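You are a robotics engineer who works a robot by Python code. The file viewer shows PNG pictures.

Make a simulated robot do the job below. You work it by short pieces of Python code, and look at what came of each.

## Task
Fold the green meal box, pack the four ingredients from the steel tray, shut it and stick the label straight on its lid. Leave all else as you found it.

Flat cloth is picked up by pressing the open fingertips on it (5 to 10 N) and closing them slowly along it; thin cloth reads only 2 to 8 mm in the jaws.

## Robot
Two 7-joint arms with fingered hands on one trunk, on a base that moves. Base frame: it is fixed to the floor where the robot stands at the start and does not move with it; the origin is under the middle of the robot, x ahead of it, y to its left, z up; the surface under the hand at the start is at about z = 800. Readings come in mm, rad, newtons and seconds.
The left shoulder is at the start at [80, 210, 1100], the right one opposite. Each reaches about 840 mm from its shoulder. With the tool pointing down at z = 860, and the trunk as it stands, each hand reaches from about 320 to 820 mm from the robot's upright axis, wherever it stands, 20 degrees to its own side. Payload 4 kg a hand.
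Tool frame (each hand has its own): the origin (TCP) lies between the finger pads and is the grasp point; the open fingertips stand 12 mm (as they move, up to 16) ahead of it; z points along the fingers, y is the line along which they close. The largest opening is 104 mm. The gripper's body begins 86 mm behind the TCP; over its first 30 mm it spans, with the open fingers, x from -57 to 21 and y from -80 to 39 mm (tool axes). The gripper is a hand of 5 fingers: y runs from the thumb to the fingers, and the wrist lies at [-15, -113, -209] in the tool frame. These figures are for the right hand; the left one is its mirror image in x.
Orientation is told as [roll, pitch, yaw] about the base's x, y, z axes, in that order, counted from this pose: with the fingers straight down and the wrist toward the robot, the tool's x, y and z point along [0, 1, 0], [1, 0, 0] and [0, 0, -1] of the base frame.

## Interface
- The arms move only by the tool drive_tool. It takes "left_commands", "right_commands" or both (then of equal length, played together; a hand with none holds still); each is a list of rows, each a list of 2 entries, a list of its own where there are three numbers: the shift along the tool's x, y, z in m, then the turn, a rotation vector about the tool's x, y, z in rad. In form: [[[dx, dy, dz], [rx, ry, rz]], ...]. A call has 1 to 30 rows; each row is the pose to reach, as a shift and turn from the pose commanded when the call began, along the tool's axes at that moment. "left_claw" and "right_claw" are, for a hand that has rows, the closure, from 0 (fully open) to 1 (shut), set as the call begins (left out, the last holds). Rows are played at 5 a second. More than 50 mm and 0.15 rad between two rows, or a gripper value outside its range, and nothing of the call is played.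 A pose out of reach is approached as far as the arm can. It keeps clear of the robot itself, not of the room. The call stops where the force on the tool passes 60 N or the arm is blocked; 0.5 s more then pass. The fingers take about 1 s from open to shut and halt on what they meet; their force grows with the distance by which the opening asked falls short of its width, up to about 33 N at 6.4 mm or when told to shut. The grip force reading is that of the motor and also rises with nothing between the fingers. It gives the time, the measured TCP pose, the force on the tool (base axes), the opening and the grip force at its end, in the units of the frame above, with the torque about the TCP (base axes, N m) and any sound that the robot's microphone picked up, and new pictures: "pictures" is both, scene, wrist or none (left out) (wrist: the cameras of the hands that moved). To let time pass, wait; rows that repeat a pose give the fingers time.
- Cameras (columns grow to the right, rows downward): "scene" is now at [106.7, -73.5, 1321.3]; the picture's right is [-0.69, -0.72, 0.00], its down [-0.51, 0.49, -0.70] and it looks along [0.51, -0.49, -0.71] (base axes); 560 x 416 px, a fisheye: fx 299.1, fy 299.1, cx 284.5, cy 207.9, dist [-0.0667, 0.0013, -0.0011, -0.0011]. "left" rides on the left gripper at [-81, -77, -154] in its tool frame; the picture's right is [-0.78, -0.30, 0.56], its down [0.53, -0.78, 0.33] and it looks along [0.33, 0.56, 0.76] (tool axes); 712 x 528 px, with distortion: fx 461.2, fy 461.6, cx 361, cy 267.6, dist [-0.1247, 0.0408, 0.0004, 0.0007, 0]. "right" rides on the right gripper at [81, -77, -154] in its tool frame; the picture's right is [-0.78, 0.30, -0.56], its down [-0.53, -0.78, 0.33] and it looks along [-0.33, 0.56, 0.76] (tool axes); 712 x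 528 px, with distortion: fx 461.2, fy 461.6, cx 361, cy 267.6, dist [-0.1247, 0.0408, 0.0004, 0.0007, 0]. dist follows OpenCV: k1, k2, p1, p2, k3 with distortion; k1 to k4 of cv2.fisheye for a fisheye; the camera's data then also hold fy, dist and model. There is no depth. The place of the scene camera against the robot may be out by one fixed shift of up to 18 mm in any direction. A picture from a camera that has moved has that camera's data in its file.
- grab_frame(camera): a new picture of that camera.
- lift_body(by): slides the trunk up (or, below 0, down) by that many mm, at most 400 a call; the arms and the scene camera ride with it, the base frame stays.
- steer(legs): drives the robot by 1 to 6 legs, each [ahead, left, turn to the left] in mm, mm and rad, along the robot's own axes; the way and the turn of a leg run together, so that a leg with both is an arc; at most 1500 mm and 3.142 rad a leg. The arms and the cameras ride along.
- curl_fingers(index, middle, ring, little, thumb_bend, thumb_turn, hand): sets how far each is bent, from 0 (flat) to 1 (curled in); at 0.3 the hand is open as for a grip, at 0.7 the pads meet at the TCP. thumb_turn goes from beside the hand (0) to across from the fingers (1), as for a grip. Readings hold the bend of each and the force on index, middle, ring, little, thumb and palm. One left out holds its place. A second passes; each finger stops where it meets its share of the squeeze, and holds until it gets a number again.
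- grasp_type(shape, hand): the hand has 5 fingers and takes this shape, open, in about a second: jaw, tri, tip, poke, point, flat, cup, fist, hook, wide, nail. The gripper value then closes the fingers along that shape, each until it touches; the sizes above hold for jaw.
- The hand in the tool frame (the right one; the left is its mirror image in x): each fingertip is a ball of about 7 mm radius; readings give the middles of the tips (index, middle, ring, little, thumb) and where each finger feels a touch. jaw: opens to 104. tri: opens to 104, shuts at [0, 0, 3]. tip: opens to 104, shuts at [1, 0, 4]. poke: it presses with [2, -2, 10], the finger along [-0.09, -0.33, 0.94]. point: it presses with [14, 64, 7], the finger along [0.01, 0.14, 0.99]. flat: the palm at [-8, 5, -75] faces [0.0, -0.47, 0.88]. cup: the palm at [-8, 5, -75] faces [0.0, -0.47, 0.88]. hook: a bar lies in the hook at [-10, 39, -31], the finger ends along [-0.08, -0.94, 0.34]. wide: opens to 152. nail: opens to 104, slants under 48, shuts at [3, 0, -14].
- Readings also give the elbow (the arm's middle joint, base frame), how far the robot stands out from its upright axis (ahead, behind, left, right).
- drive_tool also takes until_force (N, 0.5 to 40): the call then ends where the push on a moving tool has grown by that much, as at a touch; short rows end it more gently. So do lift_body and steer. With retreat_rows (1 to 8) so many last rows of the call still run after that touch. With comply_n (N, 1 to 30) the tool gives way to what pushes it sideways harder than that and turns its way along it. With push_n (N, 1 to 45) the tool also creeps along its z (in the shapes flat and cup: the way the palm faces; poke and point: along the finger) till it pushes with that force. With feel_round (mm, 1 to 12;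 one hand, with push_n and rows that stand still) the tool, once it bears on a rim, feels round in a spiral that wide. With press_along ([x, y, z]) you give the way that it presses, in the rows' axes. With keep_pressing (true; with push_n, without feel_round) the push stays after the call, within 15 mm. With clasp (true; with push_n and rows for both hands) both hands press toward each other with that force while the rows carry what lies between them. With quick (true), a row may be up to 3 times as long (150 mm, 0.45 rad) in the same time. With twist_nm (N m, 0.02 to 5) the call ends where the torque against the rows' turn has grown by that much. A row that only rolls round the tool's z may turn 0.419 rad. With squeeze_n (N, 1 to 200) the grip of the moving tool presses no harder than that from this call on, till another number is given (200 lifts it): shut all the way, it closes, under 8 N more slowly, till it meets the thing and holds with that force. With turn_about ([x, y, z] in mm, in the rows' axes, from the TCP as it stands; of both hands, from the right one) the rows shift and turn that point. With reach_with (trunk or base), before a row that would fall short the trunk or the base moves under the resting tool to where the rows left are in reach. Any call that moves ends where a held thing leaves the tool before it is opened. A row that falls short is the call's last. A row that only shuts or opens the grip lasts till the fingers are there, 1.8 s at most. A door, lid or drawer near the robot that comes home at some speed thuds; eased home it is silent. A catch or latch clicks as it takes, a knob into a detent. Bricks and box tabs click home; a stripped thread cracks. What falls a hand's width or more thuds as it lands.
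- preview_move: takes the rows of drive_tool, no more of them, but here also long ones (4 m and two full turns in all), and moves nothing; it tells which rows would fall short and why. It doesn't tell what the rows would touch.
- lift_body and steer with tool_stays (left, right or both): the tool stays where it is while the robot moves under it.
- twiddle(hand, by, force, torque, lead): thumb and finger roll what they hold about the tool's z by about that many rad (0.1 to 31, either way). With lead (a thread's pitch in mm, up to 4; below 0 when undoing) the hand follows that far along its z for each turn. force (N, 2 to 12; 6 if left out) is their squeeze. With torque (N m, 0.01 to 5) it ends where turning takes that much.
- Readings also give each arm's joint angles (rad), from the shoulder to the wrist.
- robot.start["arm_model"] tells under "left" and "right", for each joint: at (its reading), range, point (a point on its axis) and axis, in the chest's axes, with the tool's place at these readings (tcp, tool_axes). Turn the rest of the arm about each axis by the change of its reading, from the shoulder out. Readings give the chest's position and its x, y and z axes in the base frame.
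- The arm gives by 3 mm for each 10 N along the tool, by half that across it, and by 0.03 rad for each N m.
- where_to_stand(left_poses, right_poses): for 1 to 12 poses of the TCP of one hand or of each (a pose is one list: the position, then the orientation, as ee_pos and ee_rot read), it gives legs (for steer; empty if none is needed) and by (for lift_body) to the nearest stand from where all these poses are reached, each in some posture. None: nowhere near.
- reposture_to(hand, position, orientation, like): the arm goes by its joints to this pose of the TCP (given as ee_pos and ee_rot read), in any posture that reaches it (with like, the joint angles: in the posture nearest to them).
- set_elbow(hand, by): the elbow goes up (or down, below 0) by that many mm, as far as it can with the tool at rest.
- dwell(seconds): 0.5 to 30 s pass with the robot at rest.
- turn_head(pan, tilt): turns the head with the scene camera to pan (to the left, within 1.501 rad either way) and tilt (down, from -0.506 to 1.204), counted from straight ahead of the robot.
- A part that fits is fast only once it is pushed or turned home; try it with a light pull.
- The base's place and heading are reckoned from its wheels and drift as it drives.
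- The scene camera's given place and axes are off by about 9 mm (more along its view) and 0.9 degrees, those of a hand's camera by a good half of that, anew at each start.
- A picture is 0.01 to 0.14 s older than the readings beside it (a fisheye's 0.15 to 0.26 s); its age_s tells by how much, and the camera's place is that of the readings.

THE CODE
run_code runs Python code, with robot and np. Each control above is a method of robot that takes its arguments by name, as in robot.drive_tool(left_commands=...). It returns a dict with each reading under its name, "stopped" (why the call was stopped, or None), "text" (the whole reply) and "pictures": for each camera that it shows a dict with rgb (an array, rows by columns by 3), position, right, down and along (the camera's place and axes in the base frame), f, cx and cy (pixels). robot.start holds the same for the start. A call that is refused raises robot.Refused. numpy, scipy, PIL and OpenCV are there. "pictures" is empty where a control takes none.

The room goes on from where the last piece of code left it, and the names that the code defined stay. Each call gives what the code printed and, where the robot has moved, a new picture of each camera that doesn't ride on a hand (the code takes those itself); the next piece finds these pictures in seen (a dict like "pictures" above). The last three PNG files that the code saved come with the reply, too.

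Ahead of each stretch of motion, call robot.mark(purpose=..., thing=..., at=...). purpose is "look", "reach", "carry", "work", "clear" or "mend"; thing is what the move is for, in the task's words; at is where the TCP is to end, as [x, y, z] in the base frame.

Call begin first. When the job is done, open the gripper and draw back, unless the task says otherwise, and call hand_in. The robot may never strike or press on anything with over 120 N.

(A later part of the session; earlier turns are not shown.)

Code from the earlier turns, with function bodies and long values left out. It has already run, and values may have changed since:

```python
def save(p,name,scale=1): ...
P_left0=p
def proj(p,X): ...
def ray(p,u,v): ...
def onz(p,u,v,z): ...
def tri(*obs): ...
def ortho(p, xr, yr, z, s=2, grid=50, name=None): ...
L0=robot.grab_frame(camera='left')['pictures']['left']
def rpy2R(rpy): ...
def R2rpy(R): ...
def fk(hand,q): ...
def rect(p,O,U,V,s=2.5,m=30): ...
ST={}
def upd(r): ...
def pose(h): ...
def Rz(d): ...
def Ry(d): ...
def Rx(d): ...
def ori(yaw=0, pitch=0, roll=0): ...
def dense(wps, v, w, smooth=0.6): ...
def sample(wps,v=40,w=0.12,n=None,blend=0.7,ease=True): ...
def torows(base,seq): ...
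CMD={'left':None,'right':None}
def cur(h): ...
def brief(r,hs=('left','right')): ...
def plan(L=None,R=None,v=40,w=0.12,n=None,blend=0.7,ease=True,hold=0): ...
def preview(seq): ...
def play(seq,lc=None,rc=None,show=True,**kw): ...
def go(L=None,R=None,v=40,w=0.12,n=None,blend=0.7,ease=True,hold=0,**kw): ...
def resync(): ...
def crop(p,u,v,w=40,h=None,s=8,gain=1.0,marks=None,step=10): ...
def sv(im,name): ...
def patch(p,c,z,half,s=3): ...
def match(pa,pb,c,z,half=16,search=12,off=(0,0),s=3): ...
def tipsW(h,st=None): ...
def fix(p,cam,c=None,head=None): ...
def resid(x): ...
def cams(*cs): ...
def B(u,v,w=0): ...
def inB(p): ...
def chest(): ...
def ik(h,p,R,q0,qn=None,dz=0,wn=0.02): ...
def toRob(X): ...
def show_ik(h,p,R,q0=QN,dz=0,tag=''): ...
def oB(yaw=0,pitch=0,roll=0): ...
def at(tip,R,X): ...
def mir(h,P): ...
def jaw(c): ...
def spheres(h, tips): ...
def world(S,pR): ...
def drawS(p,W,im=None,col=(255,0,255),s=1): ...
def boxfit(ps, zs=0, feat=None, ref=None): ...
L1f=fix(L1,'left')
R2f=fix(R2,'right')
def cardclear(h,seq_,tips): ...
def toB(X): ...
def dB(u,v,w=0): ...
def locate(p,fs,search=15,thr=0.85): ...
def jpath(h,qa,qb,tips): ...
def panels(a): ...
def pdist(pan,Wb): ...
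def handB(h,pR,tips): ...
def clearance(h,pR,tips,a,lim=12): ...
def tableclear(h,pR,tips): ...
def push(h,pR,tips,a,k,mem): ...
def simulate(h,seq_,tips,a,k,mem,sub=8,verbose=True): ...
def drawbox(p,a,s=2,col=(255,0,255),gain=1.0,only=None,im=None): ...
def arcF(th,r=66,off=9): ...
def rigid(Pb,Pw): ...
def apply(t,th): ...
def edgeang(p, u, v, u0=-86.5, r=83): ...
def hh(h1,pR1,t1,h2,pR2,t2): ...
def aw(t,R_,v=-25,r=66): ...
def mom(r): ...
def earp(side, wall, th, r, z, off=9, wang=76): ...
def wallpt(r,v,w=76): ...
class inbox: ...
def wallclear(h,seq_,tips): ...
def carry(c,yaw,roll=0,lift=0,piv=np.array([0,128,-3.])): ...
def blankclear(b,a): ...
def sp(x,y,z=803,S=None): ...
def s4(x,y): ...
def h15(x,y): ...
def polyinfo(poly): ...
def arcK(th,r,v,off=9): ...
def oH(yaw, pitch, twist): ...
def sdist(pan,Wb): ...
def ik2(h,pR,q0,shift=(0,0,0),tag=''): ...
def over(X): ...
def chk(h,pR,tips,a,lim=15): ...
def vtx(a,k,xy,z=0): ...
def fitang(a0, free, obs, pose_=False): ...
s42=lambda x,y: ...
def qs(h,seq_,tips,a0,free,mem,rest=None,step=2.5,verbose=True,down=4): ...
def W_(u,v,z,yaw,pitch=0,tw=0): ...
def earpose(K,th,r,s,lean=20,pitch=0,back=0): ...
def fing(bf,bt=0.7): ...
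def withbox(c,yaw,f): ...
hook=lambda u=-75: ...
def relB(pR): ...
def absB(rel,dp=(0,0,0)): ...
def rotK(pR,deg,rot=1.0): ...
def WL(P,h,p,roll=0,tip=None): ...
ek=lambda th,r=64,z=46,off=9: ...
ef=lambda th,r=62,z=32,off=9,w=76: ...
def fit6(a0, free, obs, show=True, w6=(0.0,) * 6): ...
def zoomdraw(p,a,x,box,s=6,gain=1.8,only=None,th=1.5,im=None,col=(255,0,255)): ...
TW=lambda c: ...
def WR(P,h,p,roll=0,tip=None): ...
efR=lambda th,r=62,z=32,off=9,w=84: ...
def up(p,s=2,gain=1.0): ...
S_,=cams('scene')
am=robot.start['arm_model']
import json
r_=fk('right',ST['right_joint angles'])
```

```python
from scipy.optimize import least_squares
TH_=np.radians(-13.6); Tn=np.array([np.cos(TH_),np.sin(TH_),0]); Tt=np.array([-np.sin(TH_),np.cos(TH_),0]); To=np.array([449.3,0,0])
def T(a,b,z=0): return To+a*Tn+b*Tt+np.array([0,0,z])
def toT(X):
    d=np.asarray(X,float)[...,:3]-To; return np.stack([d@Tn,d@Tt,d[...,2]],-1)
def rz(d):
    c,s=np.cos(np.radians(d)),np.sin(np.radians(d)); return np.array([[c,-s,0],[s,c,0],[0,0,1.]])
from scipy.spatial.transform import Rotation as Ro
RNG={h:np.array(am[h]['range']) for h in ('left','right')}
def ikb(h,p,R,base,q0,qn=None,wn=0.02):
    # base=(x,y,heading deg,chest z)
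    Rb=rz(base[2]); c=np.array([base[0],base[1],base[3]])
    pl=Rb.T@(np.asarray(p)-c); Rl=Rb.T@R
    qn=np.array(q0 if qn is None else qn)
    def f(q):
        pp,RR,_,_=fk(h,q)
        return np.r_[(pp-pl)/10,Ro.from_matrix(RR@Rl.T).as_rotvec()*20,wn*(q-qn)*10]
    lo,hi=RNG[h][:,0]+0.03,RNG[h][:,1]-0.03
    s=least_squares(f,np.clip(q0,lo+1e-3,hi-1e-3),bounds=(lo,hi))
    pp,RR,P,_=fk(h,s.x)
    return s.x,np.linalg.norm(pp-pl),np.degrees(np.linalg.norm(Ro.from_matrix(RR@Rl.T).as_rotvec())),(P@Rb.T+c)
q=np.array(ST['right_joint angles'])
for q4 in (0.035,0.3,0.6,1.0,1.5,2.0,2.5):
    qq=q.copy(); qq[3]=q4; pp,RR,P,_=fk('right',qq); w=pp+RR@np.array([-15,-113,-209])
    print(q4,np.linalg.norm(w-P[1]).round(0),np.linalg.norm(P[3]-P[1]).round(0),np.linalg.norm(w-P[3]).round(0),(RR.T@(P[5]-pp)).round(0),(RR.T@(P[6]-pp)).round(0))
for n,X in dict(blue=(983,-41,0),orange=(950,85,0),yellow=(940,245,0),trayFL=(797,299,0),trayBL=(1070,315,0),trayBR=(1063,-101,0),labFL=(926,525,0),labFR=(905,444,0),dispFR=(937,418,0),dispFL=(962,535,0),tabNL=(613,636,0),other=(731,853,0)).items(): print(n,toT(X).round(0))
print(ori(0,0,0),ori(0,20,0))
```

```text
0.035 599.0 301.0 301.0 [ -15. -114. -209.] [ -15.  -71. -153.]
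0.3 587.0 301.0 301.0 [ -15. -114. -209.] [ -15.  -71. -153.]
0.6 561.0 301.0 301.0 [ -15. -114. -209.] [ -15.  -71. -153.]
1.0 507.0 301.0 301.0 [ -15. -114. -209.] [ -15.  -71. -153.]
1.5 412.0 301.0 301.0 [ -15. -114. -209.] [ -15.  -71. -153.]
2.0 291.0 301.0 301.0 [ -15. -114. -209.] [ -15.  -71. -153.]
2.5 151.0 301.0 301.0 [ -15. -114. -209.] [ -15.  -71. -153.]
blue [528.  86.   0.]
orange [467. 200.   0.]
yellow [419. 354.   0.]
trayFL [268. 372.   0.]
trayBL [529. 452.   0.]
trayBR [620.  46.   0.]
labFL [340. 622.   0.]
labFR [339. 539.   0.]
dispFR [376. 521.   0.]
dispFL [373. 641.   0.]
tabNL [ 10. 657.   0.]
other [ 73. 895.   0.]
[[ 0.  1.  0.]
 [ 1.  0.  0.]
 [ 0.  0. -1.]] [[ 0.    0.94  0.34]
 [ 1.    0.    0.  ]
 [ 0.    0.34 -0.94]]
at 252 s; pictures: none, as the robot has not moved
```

```python
CARD=np.array([[445,-243,803],[545,183,803],[692,147,1070],[587,-271,1070]],float)
def rectdist(X,Q):
    o=Q[0]; e1=Q[1]-Q[0]; e2=Q[3]-Q[0]; l1=np.linalg.norm(e1); e1=e1/l1; e2=e2-e1*(e2@e1); l2=np.linalg.norm(e2); e2/=l2
    d=np.atleast_2d(X)-o; s=np.clip(d@e1,0,l1); t=np.clip(d@e2,0,l2)
    return np.linalg.norm(d-np.outer(s,e1)-np.outer(t,e2),axis=1)
def armsph(P):
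    t=np.linspace(0,1,10)[:,None]
    X=np.vstack([P[1]+(P[3]-P[1])*t,P[3]+(P[5]-P[3])*t]); r=np.r_[np.linspace(60,55,10),np.linspace(55,48,10)]
    return X,r
def elbow(S,W,sw,h='right'):
    d=W-S; L=np.linalg.norm(d); e=d/L
    if L>598: return None
    rr=np.sqrt(301**2-(L/2)**2)
    dn=np.array([0,0,-1.])-e*(-e[2]); dn/=np.linalg.norm(dn); out=np.cross(dn,e)*(1 if h=='left' else -1)
    out=np.cross(e,[0,0,1.]); out/=np.linalg.norm(out); out*= (1 if h=='right' else -1)
    return (S+W)/2+rr*(np.cos(np.radians(sw))*dn+np.sin(np.radians(sw))*out)
def evalst(a,b,hd,zc,p,R,sws=(30,60,90)):
    c=T(a,b,zc); S=c+rz(hd-13.6)@np.array([78,-208,0]); W=p+R@np.array([-15,-114,-209])
    L=np.linalg.norm(W-S); o=[]
    for sw in sws:
        E=elbow(S,W,sw)
        if E is None: return round(L),None
        P=np.zeros((7,3)); P[1]=S;P[3]=E;P[5]=W; X,r=armsph(P); o.append(round((rectdist(X,CARD)-r).min()))
    return round(L),o
tg=dict(blue=(np.array([983,-41,818.]),ori(0,0)),orange=(np.array([950,85,818.]),ori(0,0)),four=(np.array([850,20,818.]),ori(0,-15)),yel=(np.array([940,245,818.]),ori(90,0)))
for a in (-280,):
  for b in (130,230,330):
    for hd in (30,50,70):
      for zc in (1250,1330):
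        print(a,b,hd,zc,{k_:evalst(a,b,hd,zc,*v) for k_,v in tg.items()})
```

```text
-280 130 30 1250 {'blue': (577, [-49, -36, -3]), 'orange': (545, [-41, -47, -7]), 'four': (495, [-42, -46, -4]), 'yel': (663, None)}
-280 130 30 1330 {'blue': (613, None), 'orange': (583, [-31, -15, 10]), 'four': (533, [-42, -26, 14]), 'yel': (694, None)}
-280 130 50 1250 {'blue': (540, [-39, -43, 0]), 'orange': (495, [-48, -51, -2]), 'four': (452, [-42, -43, -5]), 'yel': (607, None)}
-280 130 50 1330 {'blue': (578, [-27, -4, 28]), 'orange': (536, [-45, -28, 19]), 'four': (493, [-41, -33, 14]), 'yel': (640, None)}
-280 130 70 1250 {'blue': (536, [-42, -51, -6]), 'orange': (474, [-41, -41, -8]), 'four': (443, [-46, -52, -13]), 'yel': (576, [-44, -26, 18])}
-280 130 70 1330 {'blue': (574, [-31, -8, 26]), 'orange': (516, [-38, -36, 13]), 'four': (484, [-38, -33, 8]), 'yel': (611, None)}
-280 230 30 1250 {'blue': (576, [-53, -41, -8]), 'orange': (523, [-49, -47, -14]), 'four': (486, [-49, -51, -14]), 'yel': (631, None)}
-280 230 30 1330 {'blue': (612, None), 'orange': (562, [-41, -25, 8]), 'four': (524, [-40, -28, 6]), 'yel': (664, None)}
-280 230 50 1250 {'blue': (551, [-46, -51, -8]), 'orange': (484, [-47, -48, -15]), 'four': (457, [-50, -46, -16]), 'yel': (583, [-40, -21, 15])}
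-280 230 50 1330 {'blue': (588, [-15, 1, 25]), 'orange': (526, [-40, -33, 9]), 'four': (497, [-40, -32, 4]), 'yel': (618, None)}
-280 230 70 1250 {'blue': (561, [-45, -48, -9]), 'orange': (479, [-53, -45, -21]), 'four': (464, [-52, -37, -19]), 'yel': (565, [-41, -31, 13])}
-280 230 70 1330 {'blue': (597, [4, 13, 27]), 'orange': (521, [-44, -38, 1]), 'four': (504, [-41, -36, -2]), 'yel': (601, None)}
-280 330 30 1250 {'blue': (593, [-43, -29, -9]), 'orange': (519, [-47, -43, -21]), 'four': (496, [-47, -37, -18]), 'yel': (614, None)}
-280 330 30 1330 {'blue': (627, None), 'orange': (558, [-47, -32, -1]), 'four': (534, [-44, -32, -2]), 'yel': (647, None)}
-280 330 50 1250 {'blue': (580, [-48, -39, -9]), 'orange': (494, [-49, -39, -22]), 'four': (482, [-49, -40, -22]), 'yel': (576, [-42, -30, 9])}
-280 330 50 1330 {'blue': (615, None), 'orange': (535, [-46, -39, -2]), 'four': (521, [-42, -35, -4]), 'yel': (612, None)}
-280 330 70 1250 {'blue': (602, None), 'orange': (504, [-48, -42, -29]), 'four': (504, [-51, -42, -24]), 'yel': (571, [-8, -31, 6])}
-280 330 70 1330 {'blue': (636, None), 'orange': (544, [-44, -39, -6]), 'four': (541, [-37, -31, -5]), 'yel': (607, None)}
at 252 s; pictures: none, as the robot has not moved
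```

```python
print('foot R',toT(onz(S_,339,319,0)).round(0),'foot L',toT(onz(P_left0,233.5,323,0)).round(0),'foot L from S_',toT(onz(S_,87,313,0)).round(0),'other foot',toT(onz(P_left0,203,288,0)).round(0))
for z in (150,200,250,300):
    print(z,'shelf',[toT(onz(S_,u,v,z)).round(0) for u,v in [(330,308),(200,309),(100,303)]],[toT(onz(P_left0,u,v,z)).round(0) for u,v in [(232,295),(275,328),(400,372)]])
for z in (200,250,300,350,400):
    print(z,'base',[(onz(S_,u,v,z)-[-42.5,-444.3,0]).round(0) for u,v in [(292.5,346),(241,355),(219,396),(339,372),(351,408)]])
sv(crop(S_,270,345,120,70,s=5,gain=1.6),'a.png')
sv(crop(P_left0,260,290,120,100,s=5,gain=1.6),'b.png')
```

```text
foot R [  26. -846.    0.] foot L [ 47. 604.   0.] foot L from S_ [ 45. 583.   0.] other foot [ 86. 886.   0.]
150 shelf [array([  53., -781.,  150.]), array([  78., -195.,  150.]), array([ 79., 378., 150.])] [array([110., 647., 150.]), array([108., 378., 150.]), array([ 241., -194.,  150.])]
200 shelf [array([  41., -773.,  200.]), array([  65., -209.,  200.]), array([ 66., 342., 200.])] [array([ 91., 618., 200.]), array([ 89., 360., 200.]), array([ 217., -187.,  200.])]
250 shelf [array([  29., -764.,  250.]), array([  52., -223.,  250.]), array([ 53., 306., 250.])] [array([ 73., 589., 250.]), array([ 71., 343., 250.]), array([ 193., -180.,  250.])]
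300 shelf [array([  17., -755.,  300.]), array([  39., -237.,  300.]), array([ 40., 270., 300.])] [array([ 55., 560., 300.]), array([ 53., 326., 300.]), array([ 169., -173.,  300.])]
200 base [array([ 241., -112.,  200.]), array([262., 104., 200.]), array([104., 246., 200.]), array([  65., -255.,  200.]), array([-112., -248.,  200.])]
250 base [array([ 236., -109.,  250.]), array([256.,  98., 250.]), array([105., 235., 250.]), array([  67., -246.,  250.]), array([-104., -240.,  250.])]
300 base [array([ 231., -105.,  300.]), array([250.,  92., 300.]), array([105., 223., 300.]), array([  69., -237.,  300.]), array([ -95., -231.,  300.])]
350 base [array([ 225., -102.,  350.]), array([244.,  87., 350.]), array([105., 212., 350.]), array([  70., -228.,  350.]), array([ -86., -222.,  350.])]
400 base [array([220., -99., 400.]), array([238.,  81., 400.]), array([105., 201., 400.]), array([  72., -219.,  400.]), array([ -77., -214.,  400.])]
at 252 s; pictures: a.png, b.png
```

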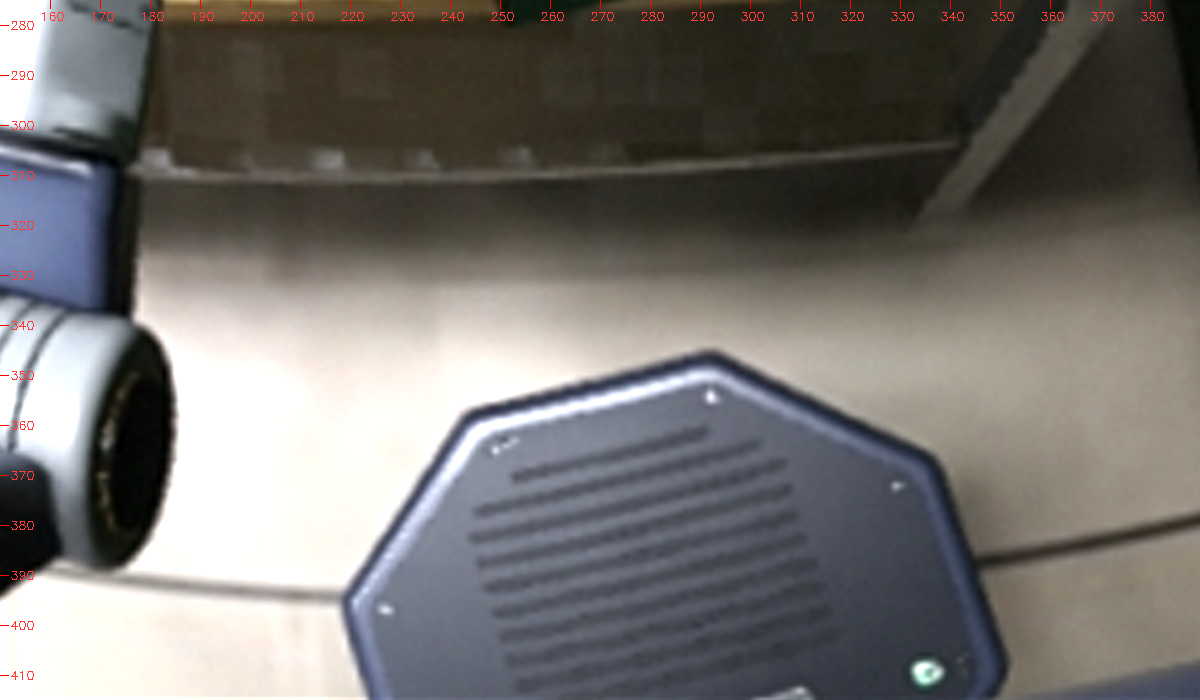

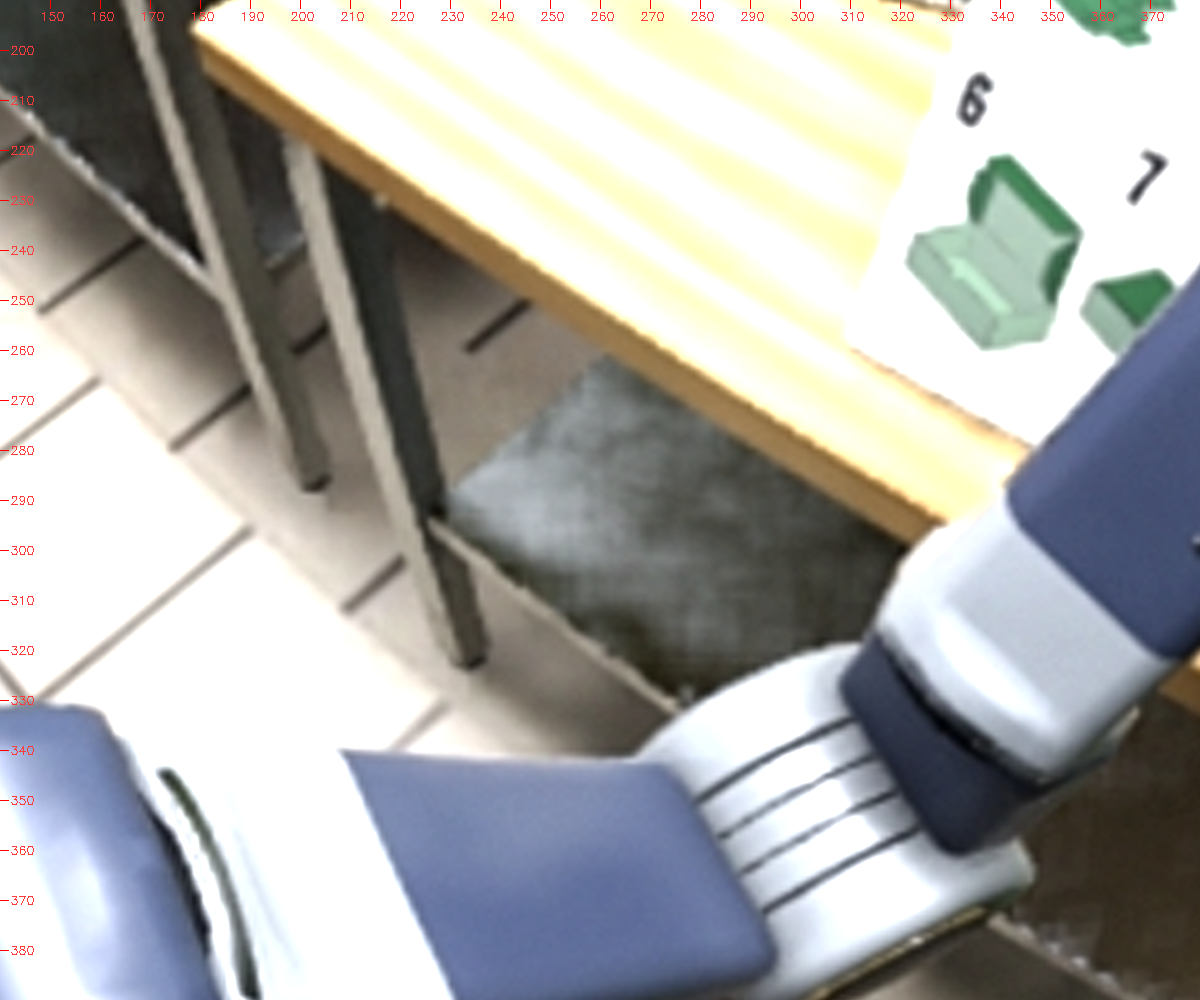

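```python
def swv(P,h='right'):
    S,E,W=P[1],P[3],P[5]; e=(W-S)/np.linalg.norm(W-S); d=(E-S)-e*((E-S)@e)
    dn=np.array([0,0,-1.])-e*(-e[2]); dn/=np.linalg.norm(dn); out=np.cross(e,[0,0,1.]); out/=np.linalg.norm(out); out*=(1 if h=='right' else -1)
    return np.degrees(np.arctan2(d@out,d@dn))
def iks(h,p,R,base,sw,q0=None):
    Rb=rz(base[2]); c=np.array([base[0],base[1],base[3]]); pl=Rb.T@(np.asarray(p)-c); Rl=Rb.T@R
    def f(q):
        pp,RR,P,_=fk(h,q)
        return np.r_[(pp-pl)/10,Ro.from_matrix(RR@Rl.T).as_rotvec()*20,((swv(P,h)-sw+180)%360-180)/100]
    lo,hi=RNG[h][:,0]+0.03,RNG[h][:,1]-0.03
    sg=1 if h=='right' else -1
    starts=[q0] if q0 is not None else [np.array([0,0.6,-np.radians(sw)*sg,1.2,np.radians(sw)*sg,-1.3,0]),np.array([0,1.2,-np.radians(sw)*sg,1.0,np.radians(sw)*sg*0.8,-1.0,0])]
    best=None
    for s0 in starts:
        s=least_squares(f,np.clip(s0,lo+1e-3,hi-1e-3),bounds=(lo,hi))
        if best is None or s.cost<best.cost: best=s
    pp,RR,P,_=fk(h,best.x)
    return best.x,np.linalg.norm(pp-pl),np.degrees(np.linalg.norm(Ro.from_matrix(RR@Rl.T).as_rotvec())),(P@Rb.T+c)
def stand(a,b,hd,zc): c=T(a,b); return (c[0],c[1],hd-13.6,zc)
pp,RR,P,_=fk('right',ST['right_joint angles']); print('now swivel',swv(P))
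pp,RR,P,_=fk('right',am['right']['at']); print('start swivel',swv(P))
bs=stand(-260,200,45,1255)
for n,(p,R) in tg.items():
    for sw in (90,120,140):
        q,e1,e2,P=iks('right',p,R,bs,sw); X,r=armsph(P)
        print(n,sw,q.round(2),round(e1,1),round(e2,1),'sw',round(swv(P)),'elbow',toT(P[3]).round(0),'clear',round((rectdist(X,CARD)-r).min()))
```

```text
now swivel 27.466490342790994
start swivel 16.316552176944665
blue 90 [ 1.36  1.17 -1.76  0.82  1.29 -0.53  0.14] 0.0 0.0 sw 90 elbow [ 164.  -60. 1141.] clear -1
blue 120 [ 1.28  1.35 -2.21  0.82  1.75 -0.32  0.17] 0.0 0.0 sw 120 elbow [ 195.  -46. 1204.] clear 53
blue 140 [ 1.18  1.45 -2.52  0.82  2.31 -0.2  -0.07] 0.0 0.0 sw 140 elbow [ 215.  -17. 1237.] clear 78
orange 90 [ 1.31  1.16 -1.86  1.17  0.76 -0.65  0.87] 0.0 0.0 sw 90 elbow [ 173.  -47. 1141.] clear -4
orange 120 [ 1.17  1.41 -2.26  1.17  0.87 -0.44  1.24] 0.0 0.0 sw 120 elbow [ 213.  -18. 1221.] clear 54
orange 140 [ 1.03  1.54 -2.54  1.17  0.84 -0.3   1.59] 0.0 0.0 sw 140 elbow [ 231.   25. 1263.] clear 73
four 90 [ 1.58  1.2  -1.89  1.35  1.04 -0.86  0.55] 0.0 0.0 sw 90 elbow [ 127. -106. 1153.] clear -8
four 120 [ 1.42  1.48 -2.26  1.35  1.31 -0.56  0.74] 0.0 0.0 sw 120 elbow [ 176.  -81. 1242.] clear 43
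four 140 [ 1.26  1.63 -2.54  1.35  1.51 -0.35  0.83] 0.0 0.0 sw 140 elbow [ 203.  -37. 1290.] clear 62
yel 90 [ 0.72  1.17 -1.65  0.36  2.2  -1.13 -1.65] 0.0 0.0 sw 90 elbow [ 220.  106. 1141.] clear 21
yel 120 [ 0.69  1.26 -2.15  0.36  2.76 -1.07 -1.73] 0.0 0.0 sw 120 elbow [ 232.  120. 1175.] clear 54
yel 140 [ 0.68  1.27 -2.22  0.36  2.83 -1.07 -1.75] 0.0 0.0 sw 124 elbow [ 233.  123. 1179.] clear 58
at 252 s; pictures: none, as the robot has not moved
```

```python
SPH={h:spheres(h,jaw(1.0) if h=='right' else mir('left',jaw(1.0)))[0] for h in ('right',)}
def handW(h,p,R,tips=None):
    s,_=spheres(h,jaw(1.0) if tips is None else tips)
    return s[:,:3]@R.T+p, s[:,3]
print(spheres('left',jaw(1.0))[0][-3:], jaw(1.0))
relR=relB(pose('right')); relL=relB(pose('left')); print(relR,relL)
def boxpose(a,b,yaw): c=T(a,b,803); return c,yaw-13.6
def absAt(rel,c,yaw): return withbox(c,yaw,lambda: absB(rel))
for bx,st in [((160,480,45),(-260,200,45)),((160,490,40),(-260,220,40)),((150,490,35),(-260,240,35)),((150,490,35),(-260,260,45))]:
    c,yw=boxpose(*bx); p,R=absAt(relR,c,yw); X,r=handW('right',p,R)
    print(bx,st,'hand-card',round((rectdist(X,CARD)-r).min()))
    for zc in (1255,1320):
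      bs=stand(*st,zc)
      for sw in (27,70,100,125):
        q,e1,e2,P=iks('right',p,R,bs,sw); X,r=armsph(P)
        print('  ',zc,sw,q.round(2),round(e1,1),round(e2,1),'sw',round(swv(P)),'elbow',toT(P[3]).round(0),'clear',round((rectdist(X,CARD)-r).min()))
```

```text
[[  15. -100. -191.   50.]
 [  15. -115. -211.   50.]
 [ -85.  -84. -163.   28.]] [[  6.   7.   4.]
 [-11.   7.   4.]
 [-27.   8.   0.]
 [-42.  10. -12.]
 [  0.  -8.   3.]]
(array([  -9.02, -128.39,   21.1 ]), array([[-1.  ,  0.01,  0.  ],
       [ 0.01,  1.  , -0.01],
       [-0.  , -0.01, -1.  ]])) (array([  0.22, 119.88,  15.7 ]), array([[ 1.  , -0.  ,  0.02],
       [-0.  , -1.  ,  0.09],
       [ 0.02, -0.09, -1.  ]]))
(160, 480, 45) (-260, 200, 45) hand-card 74
   1255 27 [ 0.7   0.65 -0.73  1.09  1.05 -1.62 -1.6 ] 0.0 0.0 sw 27 elbow [ 113.  110. 1008.] clear -51
   1255 70 [ 0.92  1.   -1.54  1.09  1.69 -1.25 -1.52] 0.0 0.0 sw 70 elbow [ 189.   55. 1093.] clear -35
   1255 100 [ 0.86  1.26 -1.96  1.09  2.19 -1.   -1.63] 0.0 0.0 sw 100 elbow [ 228.   67. 1172.] clear 35
   1255 125 [ 0.74  1.45 -2.31  1.09  2.69 -0.85 -1.84] 0.0 0.0 sw 125 elbow [ 242.  107. 1234.] clear 62
   1320 27 [ 0.64  0.62 -0.71  0.88  1.03 -1.48 -1.75] 0.0 0.0 sw 27 elbow [ 105.  119. 1068.] clear -47
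   1320 70 [ 0.83  0.91 -1.54  0.88  1.7  -1.17 -1.68] 0.0 0.0 sw 70 elbow [ 177.   76. 1136.] clear -7
   1320 100 [ 0.79  1.12 -1.99  0.88  2.22 -0.97 -1.78] 0.0 0.0 sw 100 elbow [ 217.   90. 1199.] clear 40
   1320 125 [ 0.67  1.28 -2.34  0.88  2.73 -0.85 -1.96] 0.0 0.0 sw 125 elbow [ 233.  126. 1248.] clear 64
(160, 490, 40) (-260, 220, 40) hand-card 64
   1255 27 [ 0.65  0.62 -0.76  1.13  1.05 -1.58 -1.52] 0.0 0.0 sw 27 elbow [  98.  105. 1004.] clear -47
   1255 70 [ 0.87  0.99 -1.56  1.13  1.68 -1.19 -1.44] 0.0 0.0 sw 70 elbow [ 177.   49. 1091.] clear -39
   1255 100 [ 0.81  1.26 -1.97  1.13  2.17 -0.93 -1.55] 0.0 0.0 sw 100 elbow [ 218.   61. 1173.] clear 27
   1255 125 [ 0.68  1.46 -2.32  1.13  2.7  -0.78 -1.78] 0.0 0.0 sw 125 elbow [ 233.  102. 1236.] clear 51
   1320 27 [ 0.59  0.59 -0.74  0.93  1.03 -1.44 -1.67] 0.0 0.0 sw 27 elbow [  90.  114. 1064.] clear -46
   1320 70 [ 0.79  0.9  -1.56  0.93  1.69 -1.12 -1.6 ] 0.0 0.0 sw 70 elbow [ 166.   69. 1134.] clear -15
   1320 100 [ 0.73  1.13 -2.    0.93  2.21 -0.9  -1.7 ] 0.0 0.0 sw 100 elbow [ 207.   83. 1200.] clear 31
   1320 125 [ 0.61  1.29 -2.35  0.93  2.74 -0.78 -1.91] 0.0 0.0 sw 125 elbow [ 226.  121. 1251.] clear 54
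(150, 490, 35) (-260, 240, 35) hand-card 45
   1255 27 [ 0.66  0.57 -0.83  1.24  1.04 -1.55 -1.43] 0.0 0.0 sw 27 elbow [ 73.  92. 996.] clear -47
   1255 70 [ 0.87  0.97 -1.61  1.24  1.64 -1.13 -1.33] 0.0 0.0 sw 70 elbow [ 159.   31. 1088.] clear -45
   1255 100 [ 0.79  1.27 -2.    1.24  2.13 -0.84 -1.44] 0.0 0.0 sw 100 elbow [ 204.   44. 1174.] clear 12
   1255 125 [ 0.65  1.47 -2.33  1.24  2.68 -0.67 -1.71] 0.0 0.0 sw 125 elbow [ 222.   89. 1241.] clear 34
   1320 27 [ 0.61  0.53 -0.82  1.05  1.02 -1.41 -1.58] 0.0 0.0 sw 27 elbow [  64.   99. 1056.] clear -40
   1320 70 [ 0.8   0.88 -1.63  1.05  1.65 -1.05 -1.49] 0.0 0.0 sw 70 elbow [ 147.   50. 1131.] clear -28
   1320 100 [ 0.73  1.13 -2.04  1.05  2.17 -0.81 -1.6 ] 0.0 0.0 sw 100 elbow [ 195.   65. 1202.] clear 15
   1320 125 [ 0.59  1.31 -2.37  1.05  2.74 -0.67 -1.85] 0.0 0.0 sw 125 elbow [ 217.  107. 1256.] clear 37
(150, 490, 35) (-260, 260, 45) hand-card 45
   1255 27 [ 1.12  0.48 -1.    1.41  1.04 -1.62 -1.47] 0.0 0.0 sw 27 elbow [ 60. 110. 985.] clear -50
   1255 70 [ 1.28  0.95 -1.7   1.41  1.6  -1.16 -1.35] 0.0 0.0 sw 70 elbow [ 150.   35. 1084.] clear -50
   1255 100 [ 1.16  1.27 -2.06  1.41  2.06 -0.83 -1.45] 0.0 0.0 sw 100 elbow [ 205.   45. 1176.] clear 13
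   1255 125 [ 0.99  1.5  -2.36  1.41  2.61 -0.63 -1.74] 0.0 0.0 sw 125 elbow [ 233.   92. 1248.] clear 39
   1320 27 [ 1.09  0.44 -1.01  1.22  1.01 -1.48 -1.62] 0.0 0.0 sw 27 elbow [  50.  116. 1045.] clear -35
   1320 70 [ 1.23  0.85 -1.74  1.22  1.59 -1.07 -1.5 ] 0.0 0.0 sw 70 elbow [ 141.   52. 1127.] clear -32
   1320 100 [ 1.11  1.13 -2.11  1.22  2.09 -0.79 -1.6 ] 0.0 0.0 sw 100 elbow [ 199.   65. 1204.] clear 17
   1320 125 [ 0.94  1.33 -2.41  1.22  2.66 -0.61 -1.88] 0.0 0.0 sw 125 elbow [ 232.  110. 1263.] clear 42
at 252 s; pictures: none, as the robot has not moved
```

```python
print(CMD['left'],CMD['right'])
pL,RL=pose('left'); CMD['left']=(pL+np.array([0,0,-8.]),RL)
tgtL=(B(0,126.5,23),oB(-90,0))
robot.mark(purpose='reach',thing='green meal box (left wall)',at=tgtL[0].round(0).tolist())
r=go(L=[tgtL],n=2,ease=False)
print(toB(pose('left')[0]).round(1))
```

```text
None (array([ 381.65, -735.13,  820.  ]), array([[-1.  ,  0.03, -0.  ],
       [ 0.03,  1.  , -0.02],
       [-0.  , -0.02, -1.  ]]))
  ! left off by [-1.9  1.6 -2.6]
t 253.5 stopped None
  left p [ 397.  -481.   823.4] rpy° [ -0.9   1.8 -92.1] F [-0.6, 0.4, 0.5] T [-0.03, 0.0, -0.03] open 75.2 ff [0.1, 0.0, 0.1, 0.1, 0.0, 0.1] elb [139.6, -272.6, 974.7]
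  | right_touch: [[5.6, 8.9, 3.6], [-11.1, 9.2, 3.4], [-28.0, 10.0, -1.1], [-43.5, 9.9, -12.3], [2.6, -0.5, 2.5]]
  | left joints allow a turn about the tool's z of: [2.094, -4.014]
[ -2.  128.   20.4]
at 253 s; pictures: scene
```

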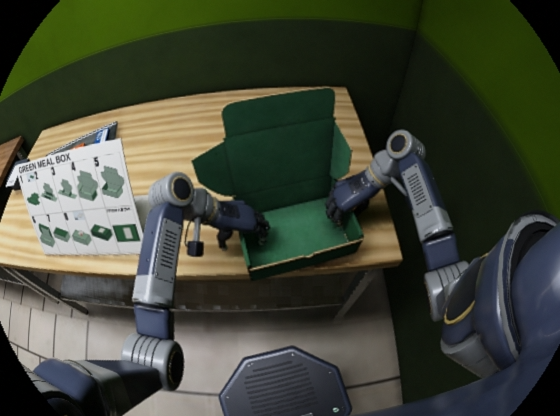

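```python
CMD['left']=None
r=robot.drive_tool(left_commands=[[[0,0,0],[0,0,0]]],left_claw=1.0,squeeze_n=14)
upd(r); brief(r)
print(r['left_fingertips'],r['right_fingertips'])
print(toB(pose('left')[0]).round(1),toB(pose('right')[0]).round(1))
```

```text
t 256.8 stopped None
  left p [ 397.  -482.3  822.8] rpy° [ -0.7   1.9 -92.4] F [0.4, -2.4, 0.3] T [-0.03, -0.02, -0.1] open 4.8 ff [8.4, 3.2, 1.6, 2.1, 12.3, 0.0] elb [139.6, -272.6, 974.7]
  right p [ 381.6 -736.5  823.1] rpy° [-0.2  0.6 87.5] F [-1.5, 1.5, 8.5] T [0.01, -0.11, 0.18] open 11.7 ff [1.8, 3.4, 1.8, 2.1, 9.0, 0.0] elb [94.4, -795.9, 992.7]
  | left_mean force: [0.18, -1.15, 0.0]
  | left_touch: [[-6.8, 3.7, 4.4], [10.7, 4.0, 3.3], [28.4, 3.8, 1.0], [41.9, 3.6, -13.0], [-0.9, -4.5, 2.9]]
  | right_mean force: [-1.89, -0.49, 9.09]
  | right_touch: [[5.9, 9.2, 3.9], [-10.4, 9.6, 3.2], [-27.3, 10.4, -1.0], [-44.2, 9.7, -11.6], [2.5, -0.7, 2.4]]
  | left joints allow a turn about the tool's z of: [2.094, -4.014]
[[-7.1, 9.6, 4.5], [10.5, 8.7, 3.4], [27.8, 8.9, -0.1], [42.2, 8.2, -12.1], [-1.4, -10.1, 3.1]] [[6.5, 14.5, 4.0], [-11.1, 15.2, 2.6], [-28.1, 14.3, -1.6], [-44.7, 13.3, -11.8], [2.5, -6.4, 2.0]]
[ -1.9 126.7  19.8] [  -8.4 -127.9   20.1]
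at 257 s; pictures: scene
```

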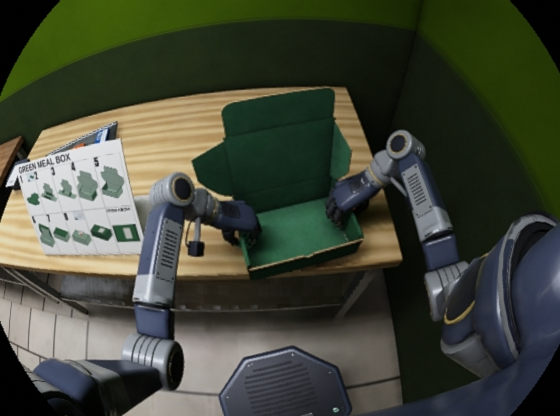

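```python
CMD['left']=None
hd=np.degrees(ST['robot x, y, heading'][2])
pL,RL=pose('left'); pR,RR=pose('right')
relL=relB((pL,RL)); relR=relB((pR,RR))
pRc,RRc=cur('right')
d1=np.array([0,0,45.]); d2=rz(hd)@np.array([-42,110,100.])
seq=plan(L=[(pL+d1,RL),(pL+d2,RL)],R=[(pRc+d1+[0,0,3],RRc),(pRc+d2+[0,0,3],RRc)],v=32)
print(len(seq['left']) if isinstance(seq,dict) else type(seq))
print(preview(seq))
```

```text
7
every row is in reach
left fingertips at the last pose, as now bent (base frame): [[350.0, -379.0, 919.0], [368.0, -380.0, 920.0], [385.0, -381.0, 923.0], [399.0, -380.0, 935.0], [356.0, -361.0, 921.0]]
right fingertips at the last pose, as now bent (base frame): [[339.0, -609.0, 919.0], [356.0, -610.0, 920.0], [373.0, -611.0, 924.0], [389.0, -613.0, 935.0], [341.0, -631.0, 921.0]]
None
at 257 s; pictures: scene
```

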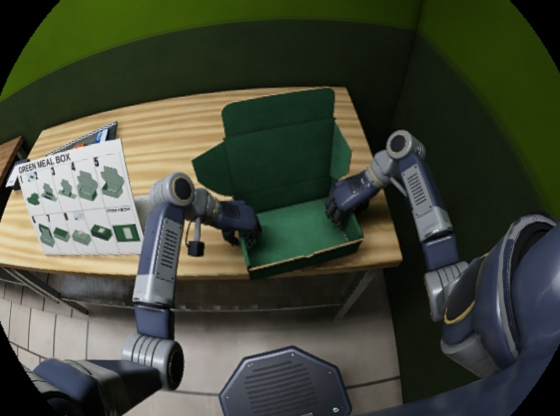

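```python
robot.mark(purpose='carry',thing='green meal box',at=T(120,390,823).round(0).tolist())
r=play(seq)
S_,L_,R_=cams('scene','left','right')
sv(up(S_),'a.png'); sv(np.hstack([L_['rgb'],R_['rgb']]),'b.png')
print(ST['robot x, y, heading'],ST['stands out'],ST['left_joint angles'],ST['right_joint angles'])
```

```text
t 258.7 stopped None
  left p [ 357.2 -369.8  922.5] rpy° [ -0.7   1.7 -92.2] F [0.7, -0.4, 0.0] T [-0.02, 0.04, -0.08] open 4.2 ff [8.6, 2.8, 1.0, 2.0, 13.2, 0.1] elb [127.3, -250.5, 968.1]
  right p [ 345.  -624.7  924.1] rpy° [ 0.   0.9 87.5] F [0.7, 0.4, -0.5] T [-0.01, 0.02, 0.19] open 11.8 ff [1.5, 3.1, 1.5, 2.4, 7.4, 0.1] elb [96.9, -764.3, 979.3]
  | left_touch: [[-7.1, 4.1, 3.4], [10.2, 4.0, 3.6], [28.1, 3.1, 0.0], [41.7, 3.0, -12.2], [-1.0, -5.8, 2.1]]
  | right_touch: [[6.2, 9.3, 4.5], [-10.5, 9.3, 3.3], [-28.0, 9.7, 0.3], [-44.1, 10.0, -11.3], [2.8, 0.0, 0.8]]
  | left joints allow a turn about the tool's z of: [2.618, -2.443]
  | right joints allow a turn about the tool's z of: [2.443, -2.618]
[-42.5, -444.3, -0.024] [464.0, 270.0, 281.0, 379.0] [-0.122, 0.365, 0.091, 1.742, 0.651, -2.004, -1.229] [0.883, 0.48, -0.874, 1.756, 1.065, -1.866, -1.176]
at 259 s; pictures: scene, a.png, b.png
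```

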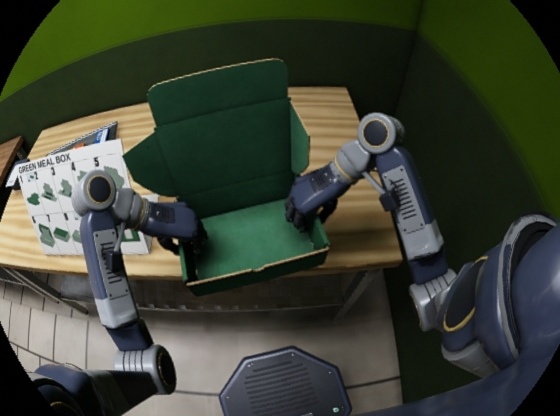

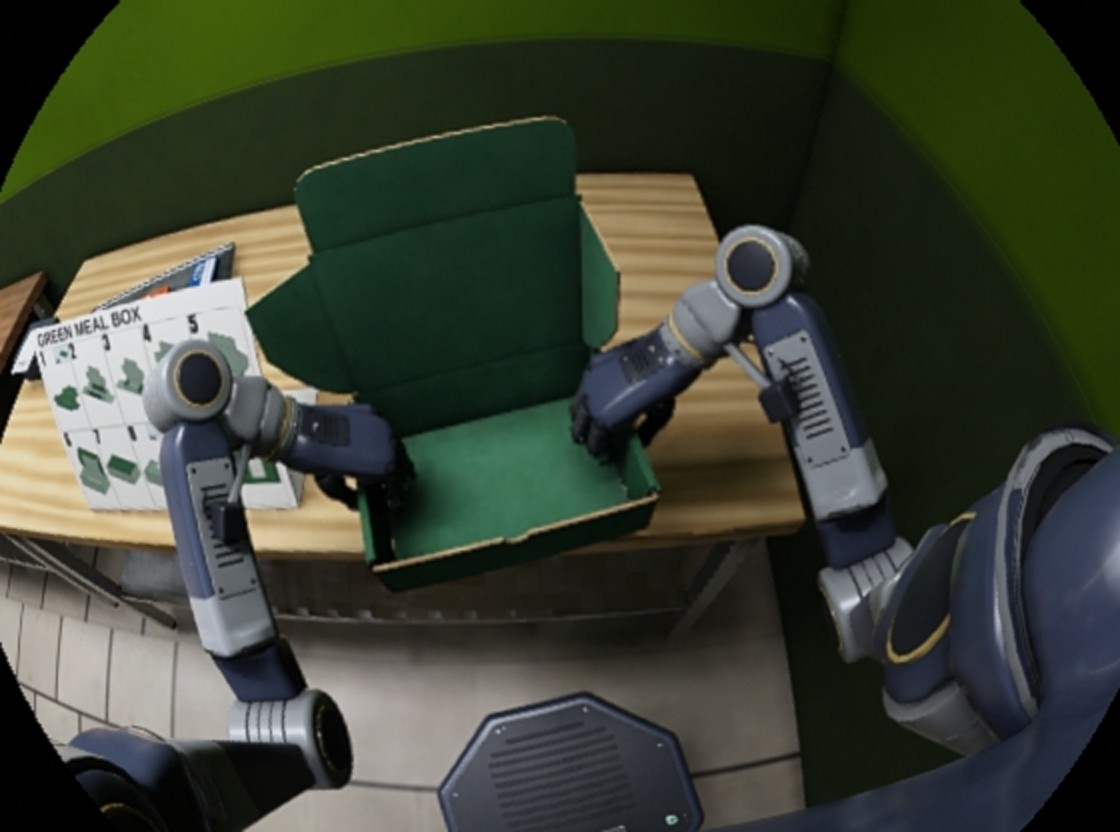

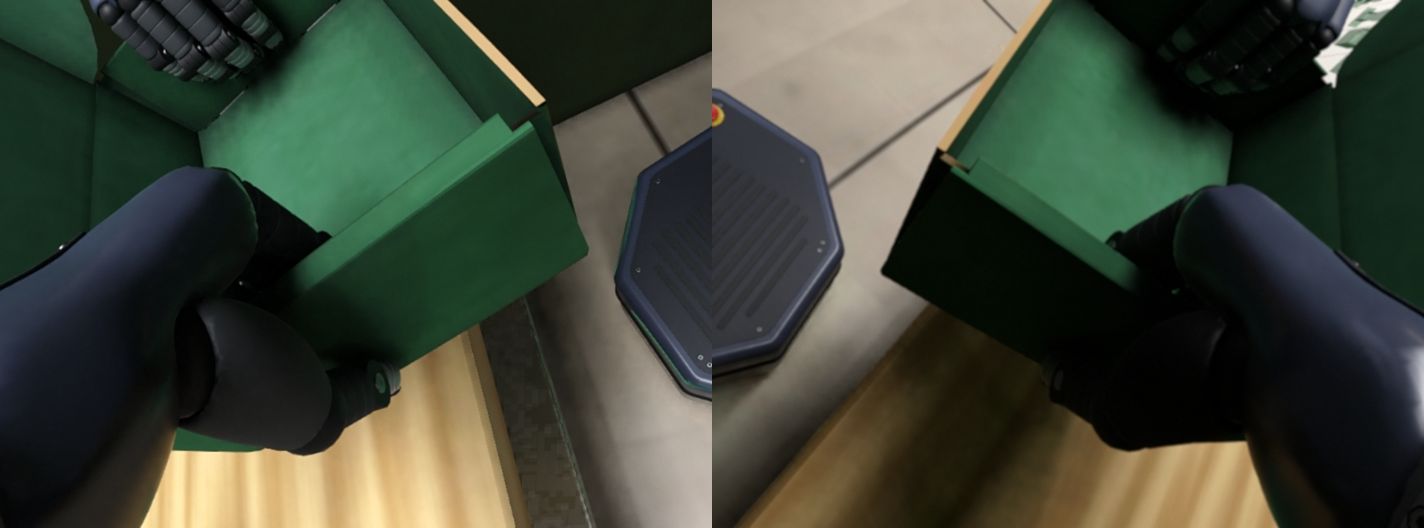

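```python
def rob(): 
    x,y,h=ST['robot x, y, heading']; t=toT([x,y,0]); return np.array([t[0],t[1],np.degrees(h)+13.6])
def leg(fr,to):
    d=np.array([to[0]-fr[0],to[1]-fr[1],0]); dt=np.radians(to[2]-fr[2])
    v=rz(-(fr[2]+to[2])/2)@d
    s=1 if abs(dt)<1e-6 else (dt/2)/np.sin(dt/2)
    return [round(float(v[0]*s),1),round(float(v[1]*s),1),round(float(dt),4)]
print(rob())
legs=[leg(rob(),(-450,-400,0)),leg((-450,-400,0),(-450,480,0))]
print(legs)
r=robot.steer(legs=legs); upd(r); resync(); brief(r)
print(rob(), r['text'][:300])
S_,L_,R_=cams('scene','left','right')
sv(up(S_),'a.png'); sv(np.hstack([L_['rgb'],R_['rgb']]),'b.png')
```

```text
[-373.54 -547.49   12.22]
[[-60.4, 155.1, -0.2134], [0.0, 880.0, 0.0]]
t 264.5 stopped None
  left p [525.8 558.8 924.2] rpy° [  -0.8    1.8 -104.2] F [0.2, -2.1, 0.1] T [0.0, 0.01, -0.08] open 4.0 ff [8.5, 3.3, 1.8, 0.2, 12.6, 0.1] elb [328.4, 720.6, 967.8]
  right p [461.3 313.2 923.4] rpy° [ 0.1  0.8 75.3] F [0.5, 0.8, -1.0] T [-0.02, 0.06, 0.21] open 11.9 ff [1.8, 3.1, 1.5, 1.9, 6.8, 0.0] elb [188.3, 224.1, 981.0]
  | left_touch: [[-5.7, 4.1, 4.2], [11.4, 3.4, 4.0], [28.4, 3.0, 0.9], [42.5, 3.0, -12.3], [-2.2, -4.8, 2.6]]
  | right_touch: [[6.3, 8.8, 4.4], [-10.9, 9.1, 3.3], [-27.9, 10.1, -0.3], [-43.5, 9.5, -12.2], [2.6, 0.2, 1.8]]
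[-453.13  476.41   -0.09] time_s: 264.5
left_ee_pos: [525.8, 558.8, 924.2]
left_ee_rot: [-0.014, 0.032, -1.819]
left_force: [0.2, -2.1, 0.1]
left_wrist_torque: [0.0, 0.01, -0.08]
left_opening: 4.0
left_grasp_force: 14.0
left_shape: wide
left_bend: [0.68, 0.69, 0.69, 0.7, 0.68, 1.0]
left_finger forces: [8.5, 3.3, 1.8, 0.2, 12
at 265 s; pictures: scene, a.png, b.png
```

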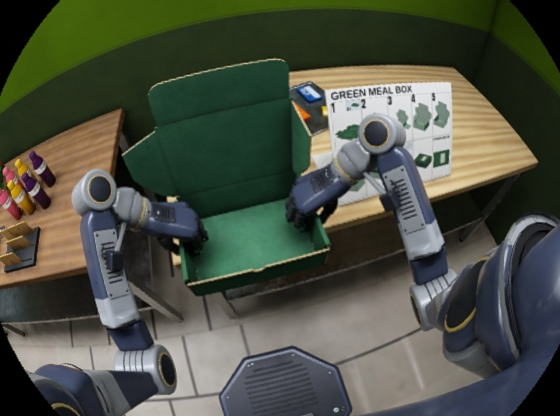

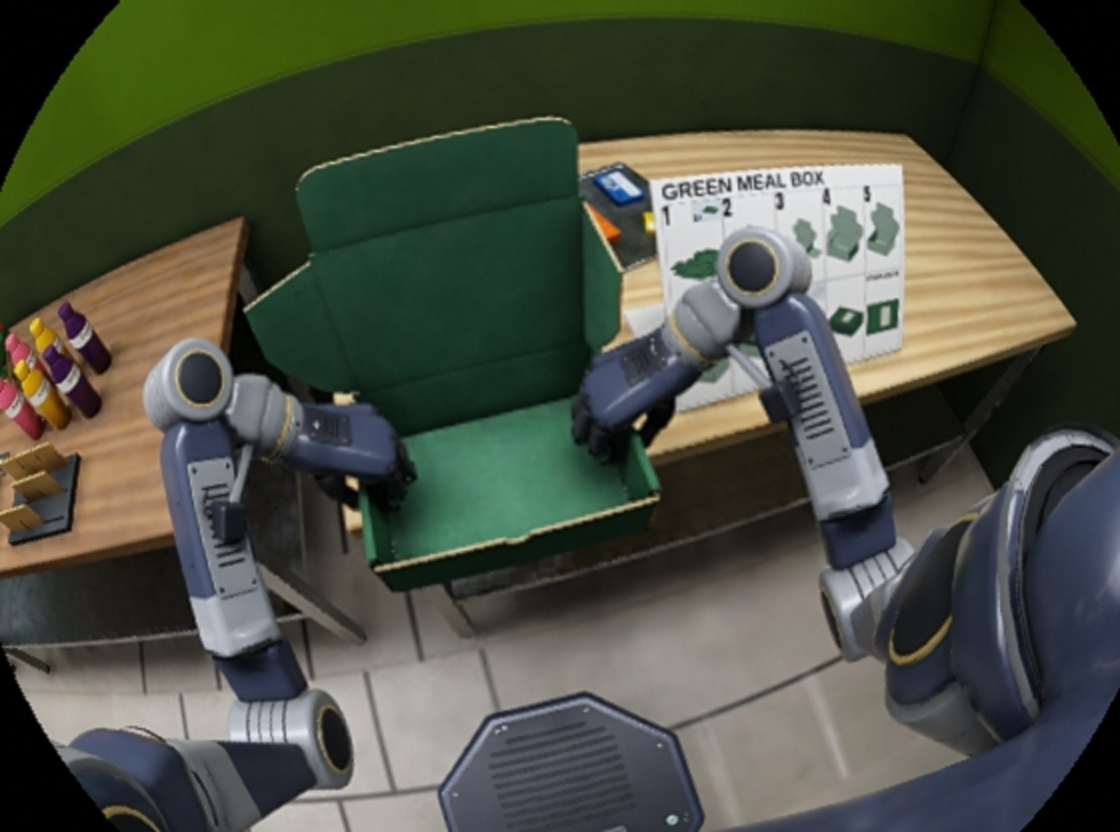

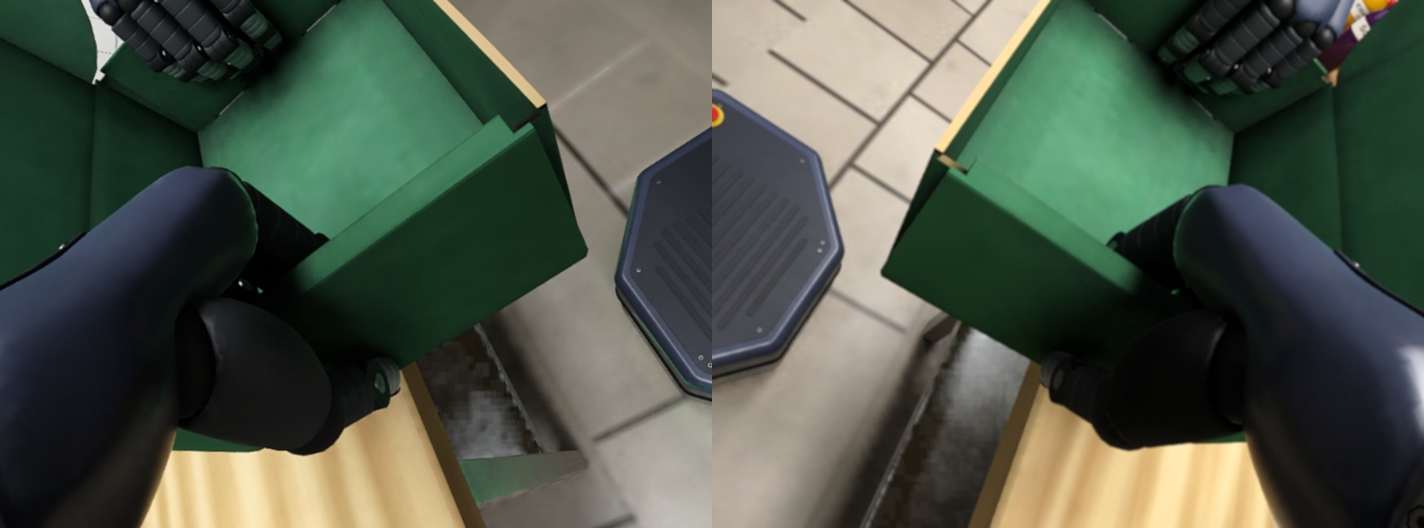

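```python
SA=S_
for n,u,v,z in [('tab NL',347/2,520/2,799.5),('tab left edge',335/2,394/2,799.5),('tab front',662/2,456/2,799.5),('tab NR',1075/2,322/2,799.5),('tab FR',905/2,133/2,799.5),('card TL',651/2,181/2,1070),('card TR',902/2,165/2,1070),('card BL',676/2,409/2,803),('card BR',902/2,350/2,803),('plate BL',627/2,311/2,803),('yellow',646/2,222/2,820),('blue',618/2,186/2,825),('tray BR',621/2,163/2,815),('tray front',640/2,264/2,815),('other NR',247/2,217/2,800),('other front',170/2,536/2,800),('other left edge',228/2,330/2,800)]:
    print(n,toT(onz(S_,u,v,z)).round(0))
sv(crop(S_,315,120,40,45,s=10,gain=1.1),'a.png')
sv(crop(S_,180,240,40,45,s=10,gain=1.1),'b.png')
```

```text
tab NL [ -1. 633. 800.]
tab left edge [200. 635. 800.]
tab front [-19. 231. 800.]
tab NR [  -1. -864.  800.]
tab FR [ 739. -867.  800.]
card TL [ 179.  199. 1070.]
card TR [ 189. -216. 1070.]
card BL [ 41. 188. 803.]
card BR [  43. -230.  803.]
plate BL [225. 192. 803.]
yellow [404.  94. 820.]
blue [515. 105. 825.]
tray BR [607.  66. 815.]
tray front [308. 141. 815.]
other NR [747. 843. 800.]
other front [ 32. 919. 800.]
other left edge [401. 836. 800.]
at 265 s; pictures: a.png, b.png
```

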